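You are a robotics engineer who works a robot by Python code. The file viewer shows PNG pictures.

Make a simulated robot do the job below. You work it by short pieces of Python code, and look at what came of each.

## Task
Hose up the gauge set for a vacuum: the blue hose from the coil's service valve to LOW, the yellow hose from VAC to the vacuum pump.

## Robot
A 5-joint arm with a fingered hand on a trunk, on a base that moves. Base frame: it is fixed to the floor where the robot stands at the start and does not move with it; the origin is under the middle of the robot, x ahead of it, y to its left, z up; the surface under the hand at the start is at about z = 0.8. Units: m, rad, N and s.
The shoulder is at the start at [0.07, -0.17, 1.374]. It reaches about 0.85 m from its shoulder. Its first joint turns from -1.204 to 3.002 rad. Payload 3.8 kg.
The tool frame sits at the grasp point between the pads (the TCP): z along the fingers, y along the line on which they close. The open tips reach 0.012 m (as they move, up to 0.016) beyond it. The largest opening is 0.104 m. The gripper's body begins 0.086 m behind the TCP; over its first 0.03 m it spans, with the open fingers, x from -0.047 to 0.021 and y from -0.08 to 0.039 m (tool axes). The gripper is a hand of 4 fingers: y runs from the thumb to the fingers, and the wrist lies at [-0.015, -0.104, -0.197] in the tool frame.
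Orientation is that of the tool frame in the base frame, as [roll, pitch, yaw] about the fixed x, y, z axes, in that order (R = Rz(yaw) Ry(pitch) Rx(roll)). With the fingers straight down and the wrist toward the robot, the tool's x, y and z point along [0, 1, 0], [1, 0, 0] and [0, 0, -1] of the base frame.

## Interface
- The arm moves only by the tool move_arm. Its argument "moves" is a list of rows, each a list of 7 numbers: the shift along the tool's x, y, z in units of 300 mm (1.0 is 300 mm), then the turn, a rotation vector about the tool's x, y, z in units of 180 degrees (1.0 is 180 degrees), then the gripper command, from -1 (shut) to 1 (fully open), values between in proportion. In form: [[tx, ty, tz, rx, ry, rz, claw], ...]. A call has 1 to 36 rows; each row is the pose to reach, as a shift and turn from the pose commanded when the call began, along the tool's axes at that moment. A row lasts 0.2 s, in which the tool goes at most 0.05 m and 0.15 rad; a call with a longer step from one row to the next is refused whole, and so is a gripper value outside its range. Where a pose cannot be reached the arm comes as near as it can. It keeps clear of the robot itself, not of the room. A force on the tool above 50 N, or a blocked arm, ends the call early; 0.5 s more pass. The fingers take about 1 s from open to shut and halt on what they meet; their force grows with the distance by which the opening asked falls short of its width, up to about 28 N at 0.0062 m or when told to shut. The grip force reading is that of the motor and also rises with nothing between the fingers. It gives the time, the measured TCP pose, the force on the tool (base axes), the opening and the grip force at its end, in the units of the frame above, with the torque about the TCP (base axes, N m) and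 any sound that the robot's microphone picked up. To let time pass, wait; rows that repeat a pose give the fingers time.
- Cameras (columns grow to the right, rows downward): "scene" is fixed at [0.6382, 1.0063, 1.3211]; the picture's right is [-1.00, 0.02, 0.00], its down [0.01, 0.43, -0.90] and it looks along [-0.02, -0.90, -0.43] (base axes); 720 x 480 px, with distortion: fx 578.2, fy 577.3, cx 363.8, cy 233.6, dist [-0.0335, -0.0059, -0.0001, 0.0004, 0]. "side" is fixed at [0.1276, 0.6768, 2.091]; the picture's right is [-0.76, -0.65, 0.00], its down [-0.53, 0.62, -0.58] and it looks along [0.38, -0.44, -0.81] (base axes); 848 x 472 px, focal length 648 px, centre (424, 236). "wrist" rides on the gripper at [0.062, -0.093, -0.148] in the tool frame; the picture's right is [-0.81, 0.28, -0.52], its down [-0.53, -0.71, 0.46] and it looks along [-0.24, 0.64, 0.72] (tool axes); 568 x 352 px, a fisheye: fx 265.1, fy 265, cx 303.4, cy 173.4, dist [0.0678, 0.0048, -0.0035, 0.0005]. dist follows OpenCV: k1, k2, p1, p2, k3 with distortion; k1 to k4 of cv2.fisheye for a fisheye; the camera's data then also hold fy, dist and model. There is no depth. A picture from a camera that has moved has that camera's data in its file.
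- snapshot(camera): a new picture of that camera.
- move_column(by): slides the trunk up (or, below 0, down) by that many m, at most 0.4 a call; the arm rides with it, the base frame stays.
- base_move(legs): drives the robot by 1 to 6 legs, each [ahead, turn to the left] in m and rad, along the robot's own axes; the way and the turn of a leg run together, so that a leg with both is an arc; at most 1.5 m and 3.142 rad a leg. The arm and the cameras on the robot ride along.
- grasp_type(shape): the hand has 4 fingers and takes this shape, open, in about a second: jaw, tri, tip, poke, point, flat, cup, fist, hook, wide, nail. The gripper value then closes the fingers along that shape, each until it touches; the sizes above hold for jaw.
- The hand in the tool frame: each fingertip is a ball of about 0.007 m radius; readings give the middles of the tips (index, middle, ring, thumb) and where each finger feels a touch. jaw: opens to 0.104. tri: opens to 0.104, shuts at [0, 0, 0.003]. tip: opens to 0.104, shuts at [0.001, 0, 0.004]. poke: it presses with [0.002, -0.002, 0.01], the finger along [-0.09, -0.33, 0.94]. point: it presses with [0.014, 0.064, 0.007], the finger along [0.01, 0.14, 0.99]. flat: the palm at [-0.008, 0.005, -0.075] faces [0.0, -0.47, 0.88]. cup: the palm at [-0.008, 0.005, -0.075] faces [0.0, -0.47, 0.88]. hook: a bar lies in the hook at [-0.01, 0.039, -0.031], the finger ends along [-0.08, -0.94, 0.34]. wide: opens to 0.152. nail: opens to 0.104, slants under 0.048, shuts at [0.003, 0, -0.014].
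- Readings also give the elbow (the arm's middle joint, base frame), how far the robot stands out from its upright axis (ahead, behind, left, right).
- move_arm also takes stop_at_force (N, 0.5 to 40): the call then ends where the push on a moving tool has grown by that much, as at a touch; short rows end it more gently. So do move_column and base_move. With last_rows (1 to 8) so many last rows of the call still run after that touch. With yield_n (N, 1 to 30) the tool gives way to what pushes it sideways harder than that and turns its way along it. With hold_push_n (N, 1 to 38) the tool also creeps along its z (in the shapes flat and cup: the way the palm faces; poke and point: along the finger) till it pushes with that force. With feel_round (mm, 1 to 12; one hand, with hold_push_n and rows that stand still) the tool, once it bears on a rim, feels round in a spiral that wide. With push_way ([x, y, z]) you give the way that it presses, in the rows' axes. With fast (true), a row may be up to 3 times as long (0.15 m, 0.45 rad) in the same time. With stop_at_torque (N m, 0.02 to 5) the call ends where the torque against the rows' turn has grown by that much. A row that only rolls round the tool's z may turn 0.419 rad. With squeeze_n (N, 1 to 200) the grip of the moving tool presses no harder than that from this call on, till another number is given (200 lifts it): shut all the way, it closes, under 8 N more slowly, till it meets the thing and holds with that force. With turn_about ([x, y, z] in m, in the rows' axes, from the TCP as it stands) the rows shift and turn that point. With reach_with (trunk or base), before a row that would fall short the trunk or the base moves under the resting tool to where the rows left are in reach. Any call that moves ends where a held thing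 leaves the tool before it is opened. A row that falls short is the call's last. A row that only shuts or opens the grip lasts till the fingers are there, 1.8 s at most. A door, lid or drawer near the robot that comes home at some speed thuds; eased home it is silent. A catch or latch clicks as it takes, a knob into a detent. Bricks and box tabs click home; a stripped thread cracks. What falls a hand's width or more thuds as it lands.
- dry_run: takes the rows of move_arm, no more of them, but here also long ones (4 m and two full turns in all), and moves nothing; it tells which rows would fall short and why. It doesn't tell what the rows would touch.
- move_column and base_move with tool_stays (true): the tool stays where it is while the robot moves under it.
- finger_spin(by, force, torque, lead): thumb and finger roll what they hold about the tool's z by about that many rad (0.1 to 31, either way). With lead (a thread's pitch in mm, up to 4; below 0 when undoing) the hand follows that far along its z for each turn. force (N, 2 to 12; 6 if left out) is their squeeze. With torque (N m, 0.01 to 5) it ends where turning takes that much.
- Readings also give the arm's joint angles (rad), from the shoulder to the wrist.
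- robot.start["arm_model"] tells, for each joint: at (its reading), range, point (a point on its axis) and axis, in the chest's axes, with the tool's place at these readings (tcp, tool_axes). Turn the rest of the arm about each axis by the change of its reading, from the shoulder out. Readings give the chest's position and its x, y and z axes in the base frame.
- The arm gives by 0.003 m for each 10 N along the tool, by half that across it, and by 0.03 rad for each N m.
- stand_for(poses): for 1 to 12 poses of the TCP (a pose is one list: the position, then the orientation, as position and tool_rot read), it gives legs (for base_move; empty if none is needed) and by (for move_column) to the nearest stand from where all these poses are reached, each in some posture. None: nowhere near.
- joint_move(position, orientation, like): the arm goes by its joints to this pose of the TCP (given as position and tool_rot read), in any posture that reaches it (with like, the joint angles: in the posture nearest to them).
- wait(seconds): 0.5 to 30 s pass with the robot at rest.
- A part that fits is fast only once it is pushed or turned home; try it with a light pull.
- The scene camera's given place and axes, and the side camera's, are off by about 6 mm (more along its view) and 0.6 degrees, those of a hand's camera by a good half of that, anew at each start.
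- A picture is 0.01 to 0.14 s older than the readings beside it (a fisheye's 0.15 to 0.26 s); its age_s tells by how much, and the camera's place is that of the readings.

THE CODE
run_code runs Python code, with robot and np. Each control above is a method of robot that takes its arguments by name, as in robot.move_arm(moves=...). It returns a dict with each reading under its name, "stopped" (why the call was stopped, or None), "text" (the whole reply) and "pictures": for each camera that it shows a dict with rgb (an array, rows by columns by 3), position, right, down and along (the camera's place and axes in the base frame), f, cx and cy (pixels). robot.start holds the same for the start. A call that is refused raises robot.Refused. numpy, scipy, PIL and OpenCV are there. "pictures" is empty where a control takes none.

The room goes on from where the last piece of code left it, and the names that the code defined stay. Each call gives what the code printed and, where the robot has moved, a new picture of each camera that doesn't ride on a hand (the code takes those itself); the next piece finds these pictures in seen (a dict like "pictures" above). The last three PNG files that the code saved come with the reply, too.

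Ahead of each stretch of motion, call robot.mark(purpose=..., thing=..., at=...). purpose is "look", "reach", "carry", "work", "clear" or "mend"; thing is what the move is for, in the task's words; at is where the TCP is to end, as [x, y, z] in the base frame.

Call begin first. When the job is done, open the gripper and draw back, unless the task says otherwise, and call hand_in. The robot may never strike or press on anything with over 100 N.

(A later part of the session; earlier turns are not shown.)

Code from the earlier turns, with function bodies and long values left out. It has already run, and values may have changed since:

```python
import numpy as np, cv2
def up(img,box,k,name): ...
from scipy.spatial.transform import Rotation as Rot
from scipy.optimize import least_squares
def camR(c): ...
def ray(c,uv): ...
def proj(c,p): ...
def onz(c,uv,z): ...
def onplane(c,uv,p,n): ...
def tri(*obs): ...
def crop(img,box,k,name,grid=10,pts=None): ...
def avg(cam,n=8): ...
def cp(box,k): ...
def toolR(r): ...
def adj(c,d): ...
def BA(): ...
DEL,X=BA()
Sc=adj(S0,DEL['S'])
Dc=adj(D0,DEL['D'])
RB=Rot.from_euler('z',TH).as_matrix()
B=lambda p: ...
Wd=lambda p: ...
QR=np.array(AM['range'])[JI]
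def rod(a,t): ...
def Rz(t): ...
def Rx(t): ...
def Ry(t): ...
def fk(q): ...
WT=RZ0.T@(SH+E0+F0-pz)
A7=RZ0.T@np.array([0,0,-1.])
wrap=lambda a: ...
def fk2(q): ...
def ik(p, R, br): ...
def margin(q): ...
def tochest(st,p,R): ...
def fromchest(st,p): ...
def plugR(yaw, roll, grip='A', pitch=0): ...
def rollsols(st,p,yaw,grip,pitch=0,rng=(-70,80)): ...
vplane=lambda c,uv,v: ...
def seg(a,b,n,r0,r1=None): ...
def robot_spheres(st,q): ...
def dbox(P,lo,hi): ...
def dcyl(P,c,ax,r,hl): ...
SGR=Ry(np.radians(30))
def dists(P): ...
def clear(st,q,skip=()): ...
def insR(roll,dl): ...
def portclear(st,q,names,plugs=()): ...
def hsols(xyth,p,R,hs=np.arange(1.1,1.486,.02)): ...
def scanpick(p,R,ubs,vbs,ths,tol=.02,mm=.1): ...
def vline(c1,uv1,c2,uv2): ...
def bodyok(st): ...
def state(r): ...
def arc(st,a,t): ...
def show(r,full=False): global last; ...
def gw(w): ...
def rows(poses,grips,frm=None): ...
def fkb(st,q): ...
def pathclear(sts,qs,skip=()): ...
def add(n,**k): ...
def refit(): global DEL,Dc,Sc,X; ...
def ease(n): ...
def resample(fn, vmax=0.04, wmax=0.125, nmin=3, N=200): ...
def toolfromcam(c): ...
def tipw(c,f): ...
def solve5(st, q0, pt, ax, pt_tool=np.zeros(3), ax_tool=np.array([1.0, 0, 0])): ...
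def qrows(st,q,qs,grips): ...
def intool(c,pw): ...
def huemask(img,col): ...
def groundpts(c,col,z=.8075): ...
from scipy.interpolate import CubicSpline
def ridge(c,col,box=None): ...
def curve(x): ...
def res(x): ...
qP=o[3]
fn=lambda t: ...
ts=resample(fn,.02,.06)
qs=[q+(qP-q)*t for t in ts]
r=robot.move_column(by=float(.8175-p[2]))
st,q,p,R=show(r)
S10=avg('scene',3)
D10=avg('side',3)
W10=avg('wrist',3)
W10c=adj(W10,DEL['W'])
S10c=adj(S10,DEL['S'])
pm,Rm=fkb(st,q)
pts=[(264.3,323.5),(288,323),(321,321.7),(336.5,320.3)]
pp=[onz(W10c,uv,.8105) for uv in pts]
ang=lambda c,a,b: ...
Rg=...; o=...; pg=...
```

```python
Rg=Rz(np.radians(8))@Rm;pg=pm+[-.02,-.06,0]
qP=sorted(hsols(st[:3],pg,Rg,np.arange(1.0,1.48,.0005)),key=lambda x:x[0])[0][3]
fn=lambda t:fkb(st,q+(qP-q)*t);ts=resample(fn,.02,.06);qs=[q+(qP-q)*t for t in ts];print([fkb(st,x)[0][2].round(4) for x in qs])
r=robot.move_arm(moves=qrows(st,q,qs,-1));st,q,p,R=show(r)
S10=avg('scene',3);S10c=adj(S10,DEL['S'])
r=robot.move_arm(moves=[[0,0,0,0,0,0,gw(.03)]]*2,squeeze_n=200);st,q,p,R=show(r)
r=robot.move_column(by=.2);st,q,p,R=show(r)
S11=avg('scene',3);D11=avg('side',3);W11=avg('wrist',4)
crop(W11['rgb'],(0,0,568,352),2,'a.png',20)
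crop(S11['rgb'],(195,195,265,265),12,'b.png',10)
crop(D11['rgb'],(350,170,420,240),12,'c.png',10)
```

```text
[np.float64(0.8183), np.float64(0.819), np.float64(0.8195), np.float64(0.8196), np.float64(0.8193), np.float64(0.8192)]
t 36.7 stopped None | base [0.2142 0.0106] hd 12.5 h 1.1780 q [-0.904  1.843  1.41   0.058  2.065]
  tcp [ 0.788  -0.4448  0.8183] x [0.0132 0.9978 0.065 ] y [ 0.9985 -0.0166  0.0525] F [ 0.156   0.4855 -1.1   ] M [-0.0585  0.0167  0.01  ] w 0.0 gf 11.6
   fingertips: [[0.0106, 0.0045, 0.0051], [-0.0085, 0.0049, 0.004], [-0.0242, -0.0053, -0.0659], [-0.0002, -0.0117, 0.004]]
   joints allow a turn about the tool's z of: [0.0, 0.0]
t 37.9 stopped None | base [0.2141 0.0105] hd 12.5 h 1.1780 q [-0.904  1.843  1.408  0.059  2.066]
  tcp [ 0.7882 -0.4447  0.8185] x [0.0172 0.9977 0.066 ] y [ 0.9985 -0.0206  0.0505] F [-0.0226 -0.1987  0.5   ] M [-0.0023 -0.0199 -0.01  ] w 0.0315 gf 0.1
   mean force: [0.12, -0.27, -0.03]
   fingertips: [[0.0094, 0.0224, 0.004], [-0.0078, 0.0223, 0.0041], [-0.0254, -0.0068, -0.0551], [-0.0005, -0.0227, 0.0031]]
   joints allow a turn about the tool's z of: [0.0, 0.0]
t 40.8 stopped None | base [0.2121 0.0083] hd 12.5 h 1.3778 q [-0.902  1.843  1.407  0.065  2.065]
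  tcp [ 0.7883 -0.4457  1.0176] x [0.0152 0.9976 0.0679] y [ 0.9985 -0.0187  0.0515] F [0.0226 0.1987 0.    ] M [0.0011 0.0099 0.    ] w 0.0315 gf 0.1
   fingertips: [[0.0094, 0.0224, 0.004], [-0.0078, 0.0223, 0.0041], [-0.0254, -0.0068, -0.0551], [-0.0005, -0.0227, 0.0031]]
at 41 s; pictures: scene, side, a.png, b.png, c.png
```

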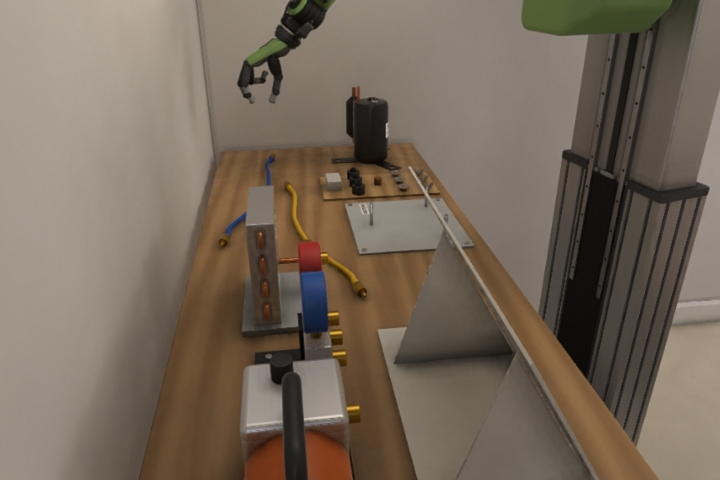

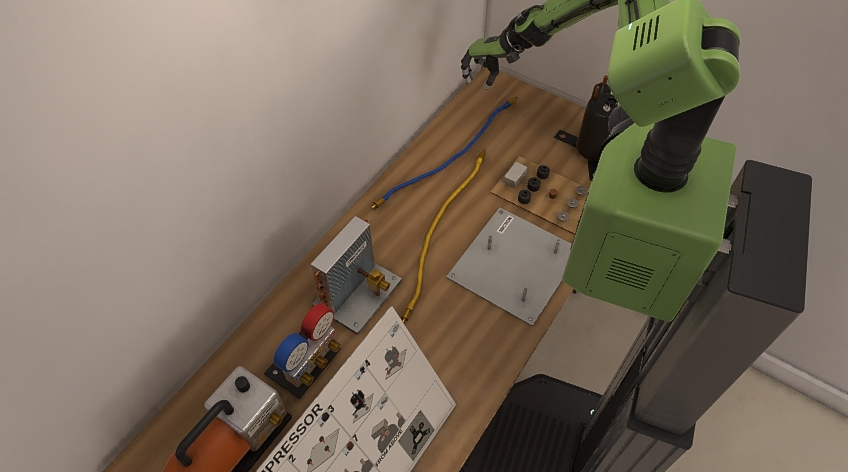

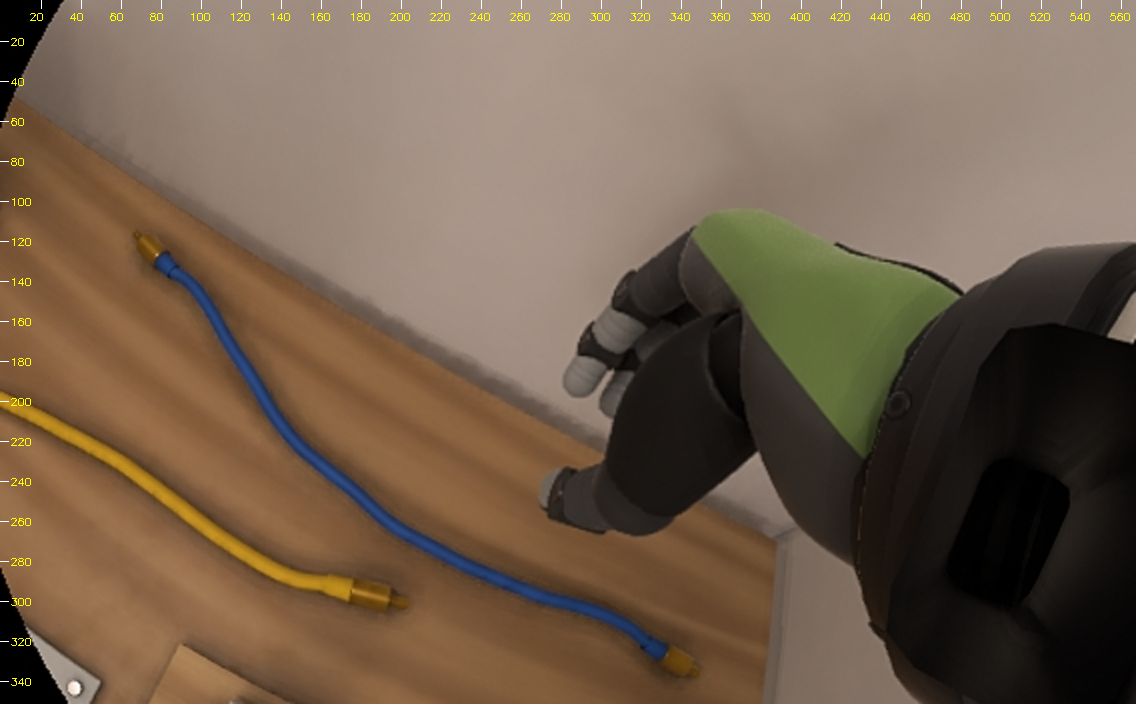

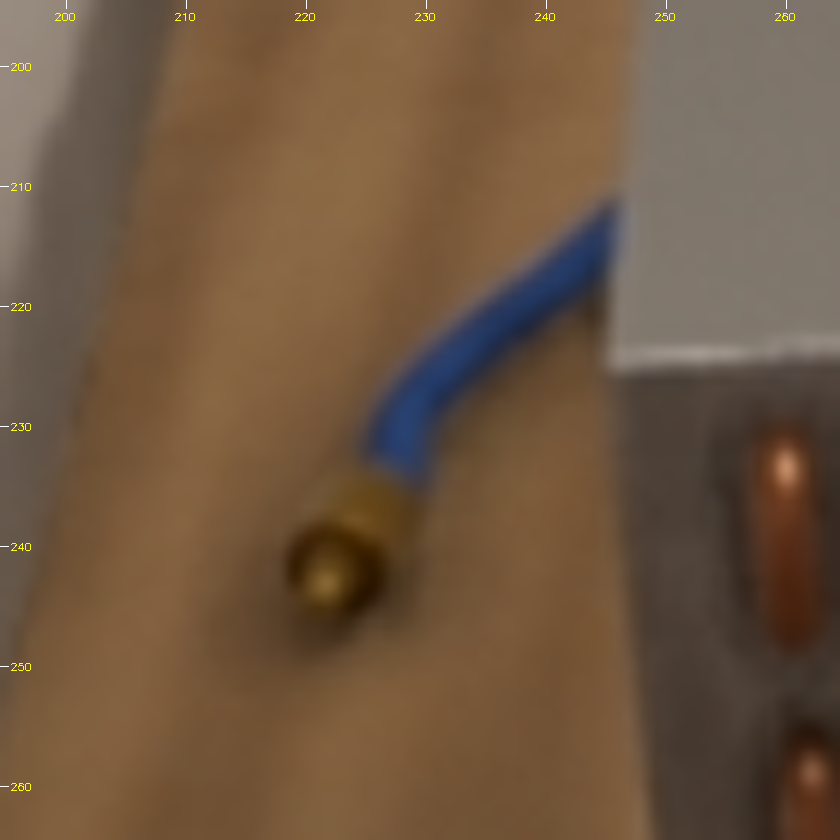

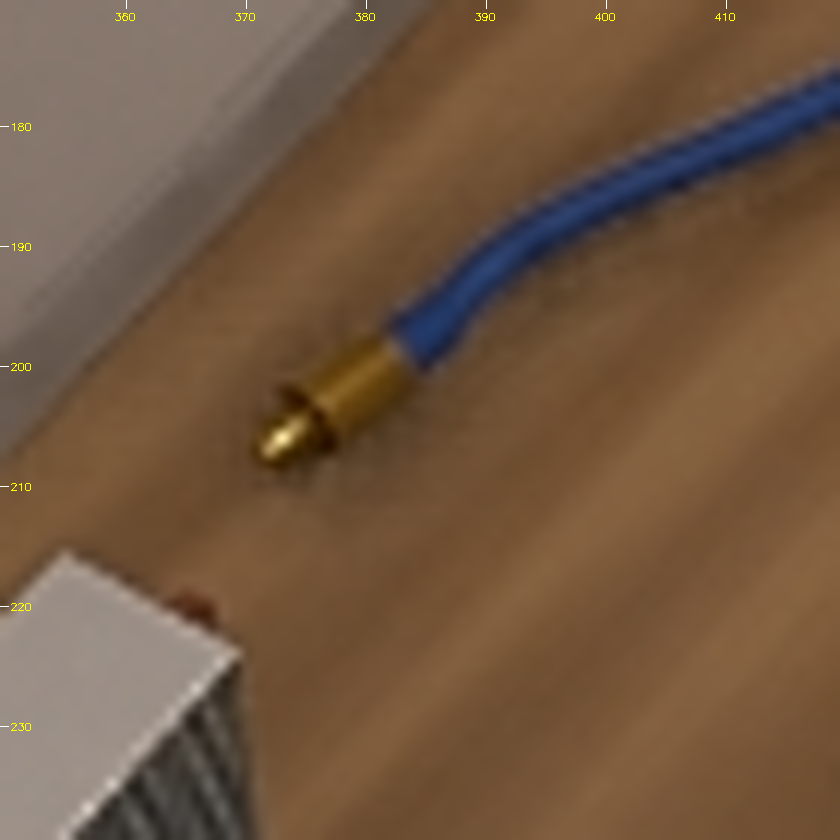

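```python
S11c=adj(S11,DEL['S']);D11c=adj(D11,DEL['D']);W11c=adj(W11,DEL['W'])
print('blue N',[B(onz(c,uv,.8105)) for c,uv in[(S11c,(221.7,243.7)),(D11c,(372.3,206.8)),(W11c,(68,115.5)),(D11c,(382.7,199.3)),(W11c,(78.5,128)),(W11c,(85,135))]])
g=B(onz(Sc,(393.5,362),.805));print('rib foot',g,'top',vplane(Sc,(443,229),g[1]),'base corner',B(onz(Sc,(377.3,328.3),.805)),'sign top',B(X['signtop1']))
g2=B(onplane(Sc,(516,352),Wd([.553,0,0]),RB[:,0]));print('rib2 top',g2)
print('gauge front',vplane(Sc,(323,271.5),.333),vplane(Sc,(318.5,241.5),.259),'block',vplane(Sc,(330.5,346),.369))
print('gauge centres',B(onplane(Dc,(296,355.5),Wd([.705,0,0]),RB[:,0])),B(onplane(Dc,(323,325),Wd([.705,0,0]),RB[:,0])))
```

```text
blue N [array([ 0.8727, -0.1116,  0.8105]), array([ 0.875 , -0.1077,  0.8105]), array([ 0.8826, -0.1022,  0.8105]), array([ 0.8678, -0.1416,  0.8105]), array([ 0.8747, -0.135 ,  0.8105]), array([ 0.871 , -0.1532,  0.8105])]
rib foot [0.6094 0.2839 0.805 ] top [0.5508 0.2839 1.0058] base corner [0.6186 0.2013 0.805 ] sign top [0.5787 0.2042 1.0625]
rib2 top [0.553  0.533  1.0047]
gauge front [0.7053 0.333  0.9852] [0.7051 0.259  0.9872] block [0.7021 0.369  0.9057]
gauge centres [0.705  0.3448 0.9523] [0.705  0.2651 0.9498]
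at 41 s; pictures: none, as the robot has not moved
```

```python
PORT={'valve':np.array([.6835,.088,.871]),'HIGH':np.array([.6827,.2615,.871]),'VAC':np.array([.6824,.3046,.871]),'LOW':np.array([.6824,.348,.871]),'pump':np.array([.679,.446,.8715])}
SG0=np.array([.579,0,1.0627]);GV=(.2825,.533)
def dists(P):
    D={}
    D['sign']=dbox((P-SG0)@SGR,[-.003,.202,-.3],[.003,.62,0])
    for i,v in enumerate(GV):
        n=np.array([.201,0,.0586]);n/=np.linalg.norm(n);e=(P-[.6094,0,.805])@n
        D['gus%d'%i]=np.sqrt(np.maximum(e,0)**2+(P[:,1]-v)**2+np.maximum(P[:,2]-1.01,0)**2+np.maximum(-((P-SG0)@SGR)[:,0],0)**2)-.002
    D['gauge']=np.minimum.reduce([dbox(P,[.701,.239,.8],[.742,.371,.906]),dcyl(P,[.719,.345,.953],0,.034,.014),dcyl(P,[.719,.265,.953],0,.034,.014)])
    D['pump']=np.minimum.reduce([dbox(P,[.697,.411,.8],[.82,.66,.924]),dcyl(P,[.758,.44,.93],2,.014,.018),dbox(P,[.742,.468,.9],[.772,.63,.99])])
    D['coil']=np.minimum(dbox(P,[.761,.02,.8],[.802,.196,.983]),dbox(P,[.70,.074,.8],[.77,.102,.904]))
    D['wall']=np.minimum(.943-P[:,0],P[:,1]+.75)
    D['comp']=dbox(P,[.46,-.68,.8],[.64,-.53,1.03])
    D['parts']=np.minimum(dbox(P,[.37,-.47,.8],[.665,-.30,.84]),dbox(P,[.39,-.28,.8],[.58,-.07,.86]))
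    D['table']=np.where(P[:,0]>.33,P[:,2]-.802,1)
    return D
from scipy.optimize import minimize
st,q,p,R=state(last)
tipT=np.array([0,-.023,.003])
rng=np.random.default_rng(0)
for th in(25,35,45,55):
    best=None
    for k in range(6):
        def f(x):
            s_=(st[0],st[1],np.radians(th),x[5]);p_,R_=fkb(s_,x[:5]);t_=p_+R_@tipT
            A=robot_spheres(s_,x[:5]);D=dists(A[:,:3]);far=np.linalg.norm(A[:,:3]-t_,axis=1)>.025
            c=min(min((v-A[:,3]).min() for k,v in D.items() if k!='gus0'),(D['gus0']-A[:,3])[far].min()+.012)
            return -min(c,.03)+3*np.linalg.norm(t_-[.584,.273,.84])
        x0=np.r_[rng.uniform([0,-.3,.8,-1.6,0],[.6,.4,1.8,-.6,2.8]),1.42]
        o=minimize(f,x0,method='SLSQP',bounds=[(a_+.08,b_-.08) for a_,b_ in QR]+[(1.3,1.48)],options=dict(maxiter=80))
        if best is None or o.fun<best.fun: best=o
    x=best.x;s_=(st[0],st[1],np.radians(th),x[5]);p_,R_=fkb(s_,x[:5]);print(th,round(best.fun,4),x,p_,'z',R_[:,2],'y',R_[:,1],pathclear([s_],[x[:5]]))
```

```text
25 -0.0121 [ 0.0675 -0.3173  1.2868 -0.941   0.8236  1.4203] [0.6049 0.2694 0.8307] z [-0.3545  0.6037 -0.7141] y [ 0.8644 -0.0796 -0.4965] {'sign': 0.012, 'gus0': 0.006, 'gauge': 0.035, 'table': 0.012}
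35 -0.0109 [-0.0291 -0.2048  1.4973 -0.9888  1.1298  1.4053] [0.6041 0.2667 0.8303] z [-0.2835  0.6561 -0.6994] y [ 0.8354 -0.1891 -0.516 ] {'sign': 0.011, 'gus0': 0.007, 'gauge': 0.044, 'table': 0.011}
45 -0.0104 [-0.1218 -0.0745  1.7212 -1.0942  1.4322  1.376 ] [0.6032 0.2648 0.8299] z [-0.2311  0.6826 -0.6933] y [ 0.8048 -0.2664 -0.5305] {'sign': 0.01, 'gus0': 0.008, 'gauge': 0.051, 'table': 0.01}
55 -0.0091 [-0.1866  0.0697  1.5796 -0.8979  1.7503  1.433 ] [0.6025 0.2631 0.8296] z [-0.1848  0.6988 -0.6911] y [ 0.7719 -0.332  -0.5421] {'sign': 0.01, 'gus0': 0.008, 'gauge': 0.055, 'table': 0.01}
at 41 s; pictures: none, as the robot has not moved
```

```python
def handmodel(w):
    t=w/2+.007;k=(w-.017)/.087
    H=[]
    for x in(-.034,-.013,.009): H+=seg((x,-.045,-.122),(x,.02,-.078),6,.014)
    H+=seg((.011,.022,-.072),(.010,.026+.016*k,-.033),4,.009)+seg((.010,.026+.016*k,-.033),(.009,t,.003),4,.008,.007)
    H+=seg((-.013,.025,-.072),(-.011,.037+.028*k,-.038),4,.009)+seg((-.011,.037+.028*k,-.038),(-.009,t,.003),4,.008,.007)
    H+=seg((-.037,.022,-.072),(-.033,.028,-.037),4,.009)+seg((-.033,.028,-.037),(-.028,.001,-.036),4,.008)
    H+=seg((.008,-.035,-.095),(.005,-.03-.015*k,-.05),4,.016,.012)+seg((.005,-.03-.015*k,-.05),(0,-t,.003),6,.01,.007)
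    H+=seg(WT+.035*A7,WT+.082*A7,3,.032)+[[.066,-.1,-.156,.02],[.04,-.08,-.15,.012]]
    return np.array(H)
H=handmodel(.1);tipT=np.array([0,-.057,.003]);BEST={}
for th in(25,35,45,55):
    best=None
    for k in range(5):
        def f(x):
            s_=(st[0],st[1],np.radians(th),x[5]);p_,R_=fkb(s_,x[:5]);t_=p_+R_@tipT
            A=robot_spheres(s_,x[:5]);D=dists(A[:,:3]);far=np.linalg.norm(A[:,:3]-t_,axis=1)>.025
            c=min(min((v-A[:,3]).min() for k,v in D.items() if k not in('gus0','table')),(D['gus0']-A[:,3])[far].min()+.02,(D['table']-A[:,3]).min()+.018)
            return -min(c,.03)+3*np.linalg.norm((t_-[.589,.273,.835])*[1,1,.2])
        x0=np.r_[rng.uniform([0,-.3,.8,-1.6,0],[.6,.4,1.8,-.6,2.8]),1.42]
        o=minimize(f,x0,method='SLSQP',bounds=[(a_+.08,b_-.08) for a_,b_ in QR]+[(1.3,1.48)],options=dict(maxiter=80))
        if best is None or o.fun<best.fun: best=o
    x=best.x;BEST[th]=x;s_=(st[0],st[1],np.radians(th),x[5]);p_,R_=fkb(s_,x[:5]);print(th,round(best.fun,4),x,p_+R_@tipT,'z',R_[:,2],'y',R_[:,1],pathclear([s_],[x[:5]]))
```

```text
25 -0.0034 [-0.1423 -0.3214  1.1902  0.0671  1.2387  1.3889] [0.5885 0.2732 0.8401] z [ 0.3116  0.8917 -0.3281] y [ 0.8735 -0.4048 -0.2705] {'sign': 0.02, 'gus0': 0.0, 'gauge': 0.007, 'coil': 0.07, 'table': -0.011}
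35 0.0002 [-0.206  -0.3109  1.4937  0.0189  0.1016  1.379 ] [0.5891 0.2726 0.8354] z [ 0.3655  0.5672 -0.7381] y [0.8129 0.1918 0.5499] {'sign': 0.001, 'gus0': 0.001, 'gauge': 0.008, 'table': 0.026}
45 0.006 [ 0.0318 -0.0135  1.5915 -1.2282  1.2111  1.3802] [0.5888 0.2728 0.8485] z [-0.3271  0.4849 -0.8111] y [ 0.8716 -0.1768 -0.4572] {'sign': 0.004, 'gus0': 0.001, 'gauge': 0.002, 'coil': 0.054, 'table': -0.016}
55 0.0029 [-0.257   0.1759  1.8249 -0.857   1.656   1.338 ] [0.589 0.273 0.835] z [-0.1179  0.7354 -0.6673] y [ 0.9156 -0.1796 -0.3598] {'sign': 0.021, 'gus0': 0.001, 'gauge': -0.003, 'coil': 0.054, 'parts': 0.08, 'table': -0.021}
at 41 s; pictures: none, as the robot has not moved
```

```python
H=handmodel(.002);tipT=np.array([0,-.008,.003]);BEST={}
for th in(20,30,40,50):
    best=None
    for k in range(5):
        def f(x):
            s_=(st[0],st[1],np.radians(th),x[5]);p_,R_=fkb(s_,x[:5]);t_=p_+R_@tipT
            A=robot_spheres(s_,x[:5]);D=dists(A[:,:3]);far=np.linalg.norm(A[:,:3]-t_,axis=1)>.03
            c=min(min((v-A[:,3]).min() for k,v in D.items() if k not in('gus0','table')),(D['gus0']-A[:,3])[far].min()+.02,(D['table']-A[:,3]).min()+.018)
            return -min(c,.035)+3*np.linalg.norm((t_-[.6094-.29*(t_[2]-.805)+.007,.285,.83])*[1,1,.1])
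        x0=np.r_[rng.uniform([0,-.3,.8,-1.6,0.5],[.4,.2,1.6,-.6,1.8]),1.42]
        o=minimize(f,x0,method='SLSQP',bounds=[(a_+.08,b_-.08) for a_,b_ in QR]+[(1.3,1.48)],options=dict(maxiter=120))
        if best is None or o.fun<best.fun: best=o
    x=best.x;BEST[th]=x;s_=(st[0],st[1],np.radians(th),x[5]);p_,R_=fkb(s_,x[:5]);print(th,round(best.fun,4),x,p_+R_@tipT,'z',R_[:,2],'y',R_[:,1],pathclear([s_],[x[:5]]))
```

```text
20 -0.0092 [ 0.4083 -0.3214  0.6829 -0.9738  1.1862  1.4413] [0.6127 0.2846 0.818 ] z [-0.4588  0.6316 -0.625 ] y [ 0.5891 -0.3105 -0.7461] {'sign': 0.013, 'gus0': -0.002, 'gauge': 0.013, 'table': -0.005}
30 -0.0187 [-0.0778 -0.3214  1.6078 -0.9246  1.2379  1.3502] [0.6091 0.285  0.8303] z [-0.1191  0.8255 -0.5517] y [ 0.7777 -0.2678 -0.5687] {'sign': 0.019, 'gus0': -0.002, 'gauge': 0.046, 'table': 0.001}
40 -0.0183 [-0.1395 -0.1888  1.8205 -1.0316  1.5325  1.3206] [0.6085 0.285  0.8323] z [-0.0806  0.8453 -0.5282] y [ 0.7375 -0.3059 -0.6021] {'sign': 0.019, 'gus0': -0.002, 'gauge': 0.05, 'parts': 0.08, 'table': 0.001}
50 -0.0177 [-0.2103 -0.0127  1.7871 -0.9112  1.8439  1.3533] [0.6085 0.285  0.8322] z [-0.0477  0.8523 -0.5209] y [ 0.7123 -0.3366 -0.6159] {'sign': 0.018, 'gus0': -0.002, 'gauge': 0.052, 'table': 0.0}
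at 41 s; pictures: none, as the robot has not moved
```

```python
st,q,p,R=state(last)
pN=np.array([.8735,-.126,.812])
for th in(5,15,25,30,35,40,45):
    o=sorted(hsols((st[0],st[1],np.radians(th)),pN,plugR(np.radians(77),0,'A',np.radians(-3)),np.arange(1.1,1.485,.005)),key=lambda x:x[0])
    if o: print('N',th,round(o[0][0],3),round(o[0][1],3),o[0][2],o[0][3].round(2))
th=32;sT=(st[0],st[1],np.radians(th),st[3])
def f(x):
    p_,R_=fkb(sT,x);t_=p_+R_@tipT
    A=robot_spheres(sT,x);D=dists(A[:,:3]);far=np.linalg.norm(A[:,:3]-t_,axis=1)>.03
    c=min(min((v-A[:,3]).min() for k,v in D.items() if k not in('gus0','table')),(D['gus0']-A[:,3])[far].min()+.02,(D['table']-A[:,3]).min()+.003)
    return -min(c,.035)+3*np.linalg.norm((t_-[.6094-.29*(t_[2]-.805)+.007,.285,.845])*[1,1,.1])
o=minimize(f,BEST[30][:5],method='SLSQP',bounds=[(a_+.09,b_-.09) for a_,b_ in QR],options=dict(maxiter=200));qT=o.x
pT,RT=fkb(sT,qT);print(qT,pT+RT@tipT,pathclear([sT],[qT]))
def solvepos(st,q0,pt,pt_tool=np.zeros(3),Rref=None,wr=.03):
    Rref=fkb(st,q0)[1] if Rref is None else Rref
    def res(q):
        p_,R_=fkb(st,q);return np.r_[(p_+R_@pt_tool-pt)/.01,wr*Rot.from_matrix(Rref.T@R_).as_rotvec()]
    return least_squares(res,np.clip(q0,QR[:,0]+.031,QR[:,1]-.031),bounds=(QR[:,0]+.03,QR[:,1]-.03),xtol=1e-12,ftol=1e-12).x
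tT=pT+RT@tipT
qA=solvepos(sT,qT,tT+[.02,0,0],tipT);qB=solvepos(sT,qA,tT+[.02,-.1,.03],tipT);qC=solvepos(sT,qB,tT+[.0,-.16,.10],tipT)
for x in(qA,qB,qC): print(x,fkb(sT,x)[0],pathclear([sT],[x]))
print('qC now',fkb(st,qC)[0],pathclear([(st[0],st[1],a_,st[3]) for a_ in np.linspace(st[2],sT[2],8)],[qC]*8))
fn=lambda t:fkb(st,q+(qC-q)*t);ts=resample(fn);qs=[q+(qC-q)*t for t in ts];print(len(qs),pathclear([st]*len(qs),qs));print(np.array([fkb(st,x)[0] for x in qs])[::2])
print(robot.dry_run(moves=qrows(st,q,qs,-.95))['text'])
```

```text
N 5 0.237 1.415 0 [ 0.76 -0.01  0.24 -0.38  0.23]
N 15 0.061 1.1 0 [ 0.59  0.26  1.7  -1.72  0.37]
N 25 0.001 1.3 0 [ 0.25  0.43  1.41 -1.17  0.64]
N 30 0.0 1.36 0 [ 0.18  0.47  1.24 -0.98  0.76]
N 35 0.001 1.405 0 [ 0.14  0.51  1.08 -0.81  0.85]
N 40 0.003 1.44 0 [ 0.11  0.55  0.91 -0.67  0.95]
N 45 0.002 1.465 0 [ 0.09  0.57  0.76 -0.54  1.03]
[-0.0905 -0.2945  1.598  -0.9353  1.455 ] [0.6042 0.285  0.8471] {'sign': 0.017, 'gus0': -0.002, 'gauge': 0.056, 'table': 0.014}
[-0.041  -0.265   1.5613 -0.9458  1.4838] [0.6297 0.2796 0.8434] {'sign': 0.015, 'gus0': 0.017, 'gauge': 0.037, 'table': 0.015}
[-0.2161 -0.1368  1.9018 -1.1104  1.5426] [0.6294 0.1789 0.8741] {'sign': 0.063, 'gauge': 0.076, 'coil': 0.039, 'table': 0.051}
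[-0.3384 -0.0574  2.2638 -1.3487  1.5964] [0.6093 0.1186 0.9445] {'coil': 0.079}
qC now [ 0.6233 -0.0206  0.9445] {'coil': 0.071, 'parts': 0.067}
17 {'comp': 0.042, 'parts': 0.015, 'table': 0.047}
[[ 0.7781 -0.4497  1.0092]
 [ 0.7303 -0.4484  0.9619]
 [ 0.6859 -0.4124  0.9134]
 [ 0.6555 -0.3505  0.8794]
 [ 0.6382 -0.2769  0.8645]
 [ 0.6296 -0.2002  0.8679]
 [ 0.6261 -0.1256  0.8874]
 [ 0.6244 -0.056   0.9209]
 [ 0.6233 -0.0206  0.9445]]
would fall short: row 16, 17 (row 16: the arm would meet the robot's body; short by 0.005 m and 0.017 rad; the last pose is in reach with the trunk moved by -0.05 m; with reach_with the robot looks for a place from which the rows are in reach)
fingertips at the last pose, as now bent (base frame): [[0.643, 0.043, 0.935], [0.629, 0.04, 0.925], [0.586, 0.011, 0.969], [0.612, 0.069, 0.955]]
at 41 s; pictures: scene, side
```

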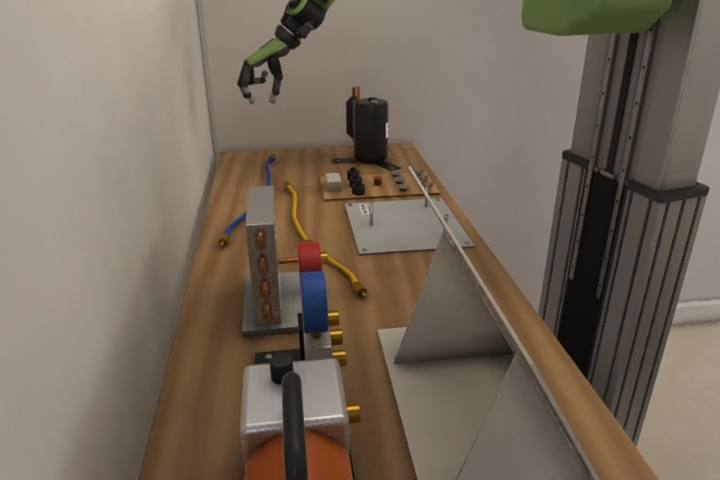

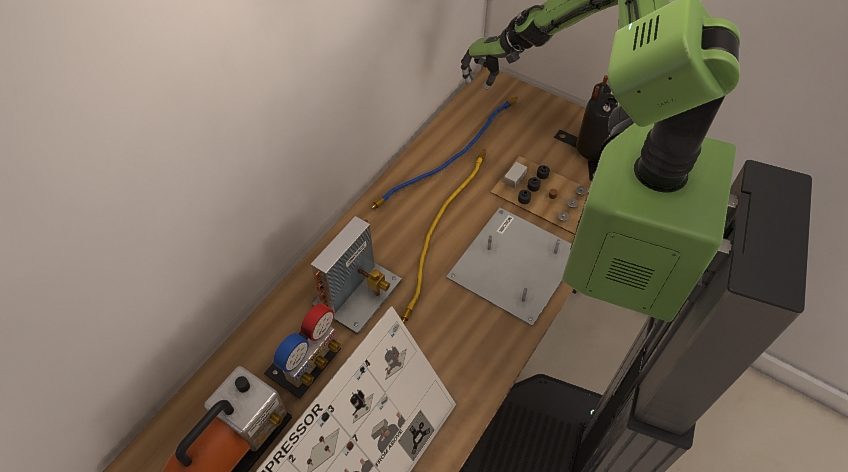

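```python
import re
def firstshort(txt):
    m=re.search(r'would fall short: row (\d+)',txt);return int(m.group(1))-1 if m else None
for q1 in(-.4,-.2,0,.2,.4,.6,.8):
    q4=min(2.0,1.55-1.4*q1) 
    qa=np.array([q1,.3,max(q4,.6),-1.2,1.5])
    qs=[q+(qa-q)*t for t in np.linspace(0,1,19)[1:]]+[np.r_[q1,a_,qa[2:]] for a_ in np.linspace(.26,-.38,17)]
    t_=robot.dry_run(moves=qrows(st,q,qs,0))['text'];i=firstshort(t_)
    print(q1,None if i is None else (i,qs[i].round(2)),t_[:170].replace('\n',' '))
```

```text
-0.4 (25, array([-0.4 , -0.02,  2.  , -1.2 ,  1.5 ])) would fall short: row 26, 27, 28, 29, 30, 31, 32, 33, 34, 35 (row 26: the arm would meet the robot's body; short by 0.004 m and 0.017 rad; no clear posture reaches the la
-0.2 (30, array([-0.2 , -0.22,  1.83, -1.2 ,  1.5 ])) would fall short: row 31, 32, 33, 34, 35 (row 31: the arm would meet the robot's body; short by 0.019 m and 0.035 rad; no clear posture reaches the last pose from here; w
0 (30, array([ 0.  , -0.22,  1.55, -1.2 ,  1.5 ])) would fall short: row 31, 32, 33, 34, 35 (row 31: the arm would meet the robot's body; short by 0.023 m and 0.035 rad; no clear posture reaches the last pose from here; w
0.2 (29, array([ 0.2 , -0.18,  1.27, -1.2 ,  1.5 ])) would fall short: row 30, 31, 32, 33, 34, 35 (row 30: the arm would meet the robot's body; short by 0.005 m and 0.0 rad; no clear posture reaches the last pose from here;
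0.4 (30, array([ 0.4 , -0.22,  0.99, -1.2 ,  1.5 ])) would fall short: row 31, 32, 33, 34, 35 (row 31: the arm would meet the robot's body; short by 0.018 m and 0.017 rad; no clear posture reaches the last pose from here; w
0.6 (2, array([-0.65,  1.59,  1.29, -0.15,  1.97])) would fall short: row 3, 33, 34, 35 (row 3: the arm can't take that pose from this posture; short by 0.012 m and 0.052 rad; no clear posture reaches the last pose from he
0.8 (33, array([ 0.8 , -0.34,  0.6 , -1.2 ,  1.5 ])) would fall short: row 34, 35 (row 34: the arm would meet the robot's body; short by 0.019 m and 0.035 rad; no clear posture reaches the last pose from here; with reach_wi
at 41 s; pictures: scene, side
```

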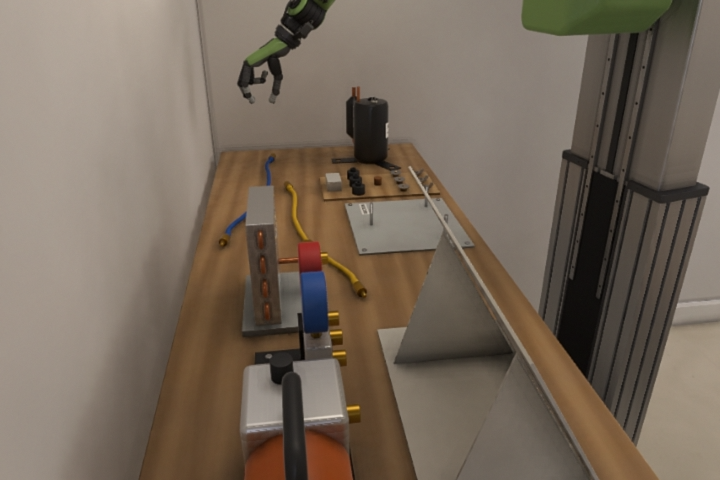

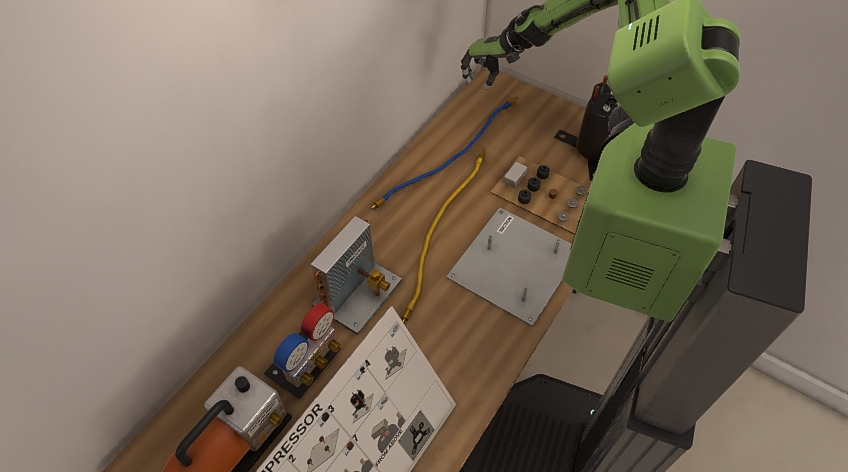

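```python
QL=QR.copy();QL[1,0]=-.16
th=46;sT=(st[0],st[1],np.radians(th),st[3])
o=minimize(f,BEST[50][:5],method='SLSQP',bounds=[(a_+.06,b_-.09) for a_,b_ in QL],options=dict(maxiter=200));qT=o.x
pT,RT=fkb(sT,qT);tT=pT+RT@tipT;print(qT,tT,pathclear([sT],[qT]))
qA=solvepos(sT,qT,tT+[.02,0,0],tipT);qB=solvepos(sT,qA,tT+[.02,-.1,.02],tipT);qC=solvepos(sT,qB,tT+[.0,-.17,.07],tipT)
for x in(qA,qB,qC): print(x,fkb(sT,x)[0],pathclear([sT],[x]))
print('qC now',fkb(st,qC)[0],pathclear([(st[0],st[1],a_,st[3]) for a_ in np.linspace(st[2],sT[2],8)],[qC]*8))
def spline(Q,wts=None):
    Q=np.array(Q);d=np.r_[0,np.cumsum(np.linalg.norm(np.diff(Q,axis=0),axis=1) if wts is None else wts)];d/=d[-1]
    return CubicSpline(d,Q,bc_type='natural') if len(Q)>2 else (lambda t:Q[0]+(Q[1]-Q[0])*t)
def jpath(st,Q,vmax=.04,wmax=.125,wts=None):
    sp=spline(Q,wts);ts=resample(lambda t:fkb(st,sp(t)),vmax,wmax);return [sp(t) for t in ts]
qM=(q+qC)/2+[.12,0,.2,0,0]
qs=jpath(st,[q,qM,qC]);print(len(qs),pathclear([st]*len(qs),qs));print(np.array([fkb(st,x)[0] for x in qs])[::2])
print(robot.dry_run(moves=qrows(st,q,qs,-.95))['text'])
```

```text
[-0.1786 -0.0877  1.7168 -0.8984  1.8106] [0.6049 0.285  0.8445] {'sign': 0.015, 'gus0': -0.002, 'gauge': 0.058, 'table': 0.012}
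[-0.1397 -0.0557  1.687  -0.9071  1.8362] [0.6303 0.2794 0.8409] {'sign': 0.014, 'gus0': 0.017, 'gauge': 0.038, 'table': 0.012}
[-0.3695  0.111   1.9416 -0.9237  1.9742] [0.6301 0.1789 0.8615] {'sign': 0.07, 'gauge': 0.076, 'coil': 0.042, 'table': 0.035}
[-0.5981  0.2951  2.217  -0.969   2.1613] [0.61   0.1088 0.9117] {'coil': 0.064}
qC now [ 0.5993 -0.1279  0.9117] {'coil': 0.064, 'parts': 0.027}
17 {'parts': 0.027}
[[ 0.78   -0.4387  1.0119]
 [ 0.748  -0.3908  0.9882]
 [ 0.7242 -0.3305  0.9766]
 [ 0.7061 -0.2742  0.9739]
 [ 0.6884 -0.2313  0.9695]
 [ 0.6675 -0.2012  0.9566]
 [ 0.6428 -0.1748  0.9386]
 [ 0.6151 -0.146   0.9202]
 [ 0.5993 -0.1279  0.9117]]
would fall short: row 5, 6 (row 5: the arm can't take that pose from this posture; short by 0.011 m and 0.035 rad; another posture of the arm reaches the last pose; with reach_with the robot looks for a place from which the rows are in reach)
fingertips at the last pose, as now bent (base frame): [[0.629, -0.07, 0.902], [0.615, -0.07, 0.892], [0.563, -0.088, 0.931], [0.604, -0.038, 0.923]]
at 41 s; pictures: scene, side
```

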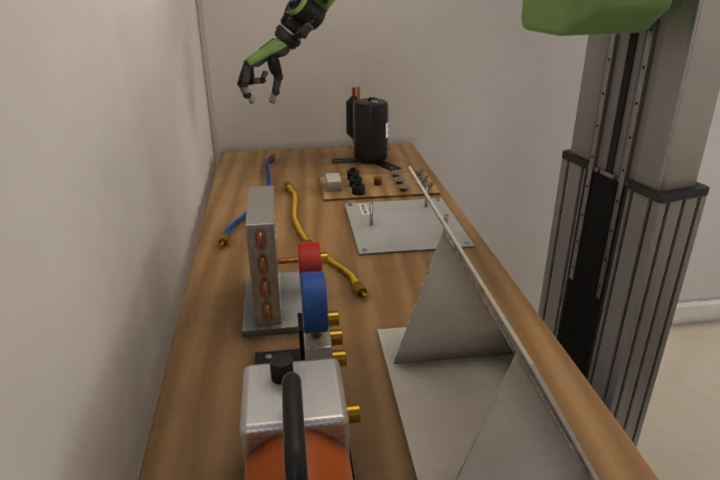

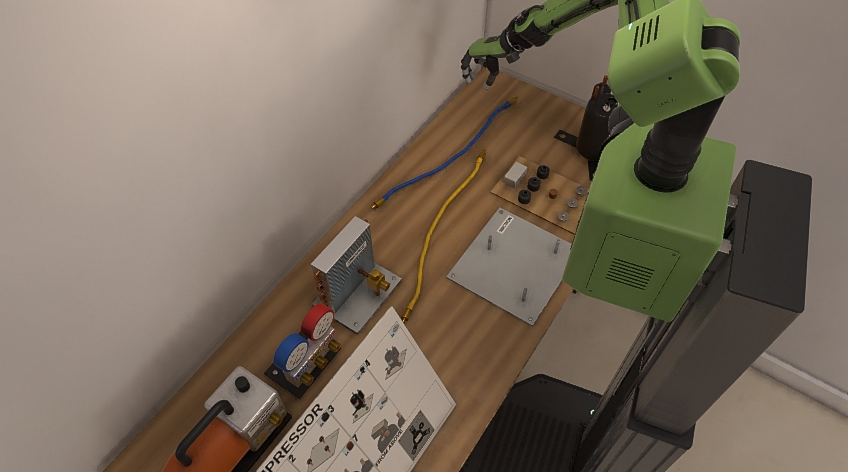

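```python
ok=None
for dq in([.15,0,.15,-.2,-.1],[.2,0,.1,-.3,-.2],[.2,0,.2,-.4,-.3],[.1,0,.1,-.15,0]):
    qM=(q+qC)/2+dq;qs=jpath(st,[q,qM,qC]);pc=pathclear([st]*len(qs),qs)
    t_=robot.dry_run(moves=qrows(st,q,qs,-.95))['text'];print(dq,len(qs),pc,min(fkb(st,x)[0][2] for x in qs),t_[:120])
    if firstshort(t_) is None and min(pc.values())>.025: ok=qs;break
if ok:
    robot.mark(purpose='look',thing="sign's rib behind LOW: feel whether it is fixed or loose",at=[float(x) for x in Wd(pT)])
    r=robot.move_arm(moves=qrows(st,q,ok,np.linspace(gw(.03),gw(.003),len(ok))));st,q,p,R=show(r);print(qC)
    assert np.abs(q-qC).max()<.05
    r=robot.base_move(legs=[[0,float(sT[2]-st[2])]]);st,q,p,R=show(r)
    W12=avg('wrist',4);crop(W12['rgb'],(0,0,568,352),2,'a.png',20)
```

```text
[0.15, 0, 0.15, -0.2, -0.1] 16 {'parts': 0.027} 0.9110444607459592 every row is in reach
fingertips at the last pose, as now bent (base frame): [[0.629, -0.07, 0.902], [0.615, -0.07, 0.89
t 44.5 stopped None | base [0.2119 0.0088] hd 12.5 h 1.3779 q [-0.595  0.297  2.22  -0.972  2.164]
  tcp [ 0.6018 -0.1273  0.9143] x [ 0.7788 -0.1429  0.6107] y [ 0.3055 -0.764  -0.5683] F [-0.2075  0.8288 -0.3   ] M [-0.0034 -0.0298 -0.01  ] w 0.0045 gf 0.0
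   fingertips: [[0.0078, 0.0073, 0.004], [-0.0088, 0.0052, 0.0016], [-0.025, -0.0071, -0.058], [0.0005, -0.0006, 0.0]]
   joints allow a turn about the tool's z of: [0.0, 0.0]
[-0.5981  0.2951  2.217  -0.969   2.1613]
t 46.7 stopped None | base [0.2119 0.0089] hd 45.9 h 1.3779 q [-0.595  0.298  2.217 -0.969  2.166]
  tcp [0.6122 0.1093 0.9137] x [0.7273 0.3114 0.6115] y [ 0.6771 -0.4706 -0.5657] F [0.0226 0.1987 0.3   ] M [ 0.0176 -0.0221  0.    ] w 0.0032 gf 0.0
   fingertips: [[0.0095, 0.0082, 0.0043], [-0.009, 0.0095, 0.0041], [-0.0255, -0.0072, -0.0549], [-0.0002, -0.0091, 0.0024]]
at 47 s; pictures: scene, side, a.png
```

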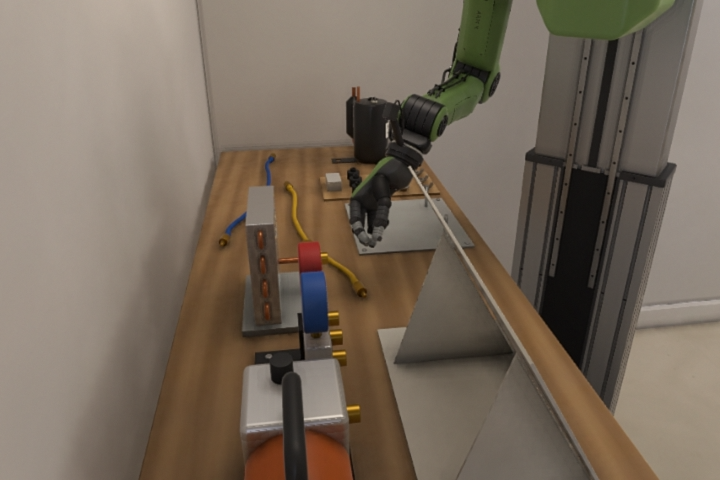

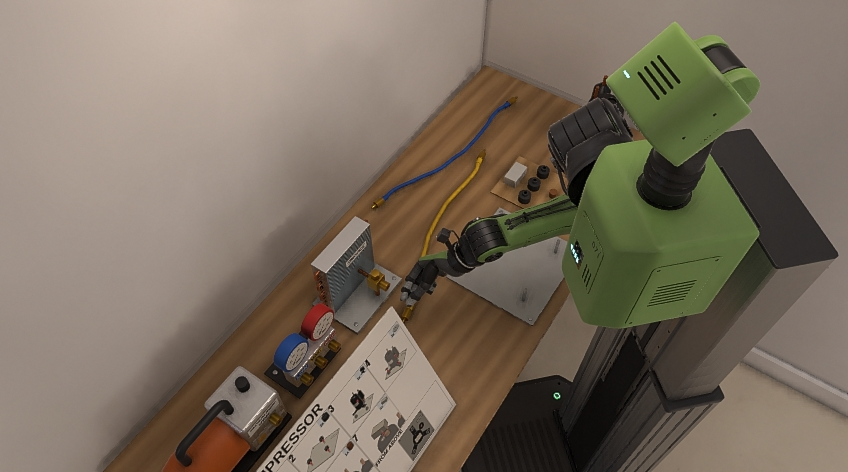

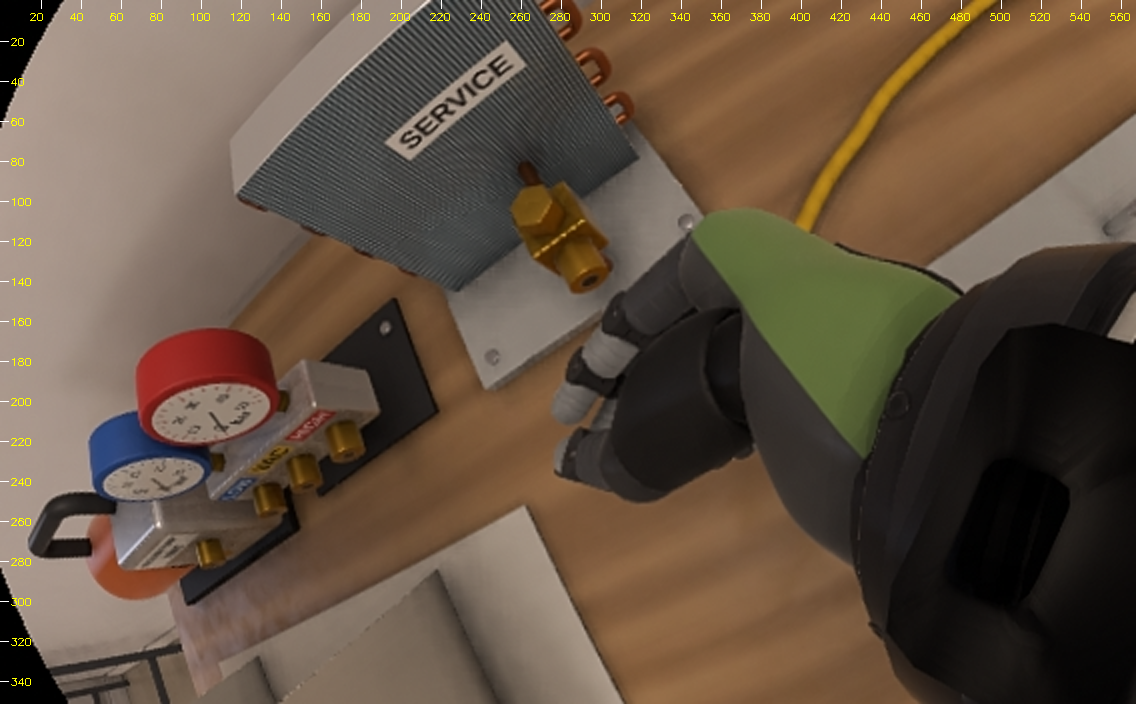

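```python
W12=avg('wrist',12);r12=last;W12c=adj(W12,DEL['W']);S12=avg('scene',3);D12=avg('side',3)
crop(W12['rgb'],(90,195,200,295),10,'a.png',10,proj(W12c,[X[k] for k in('HIGH','VAC','LOW','pump')]))
crop(W12['rgb'],(230,75,350,195),9,'b.png',10,proj(W12c,[X[k] for k in('valve','vcap','cscrew','cscrew2')]))
crop(W12['rgb'],(180,140,300,345),6,'c.png',10,proj(W12c,Wd([[.6094,.2839,.805],[.6186,.2013,.805]])))
```

```text
at 47 s; pictures: a.png, b.png, c.png
```

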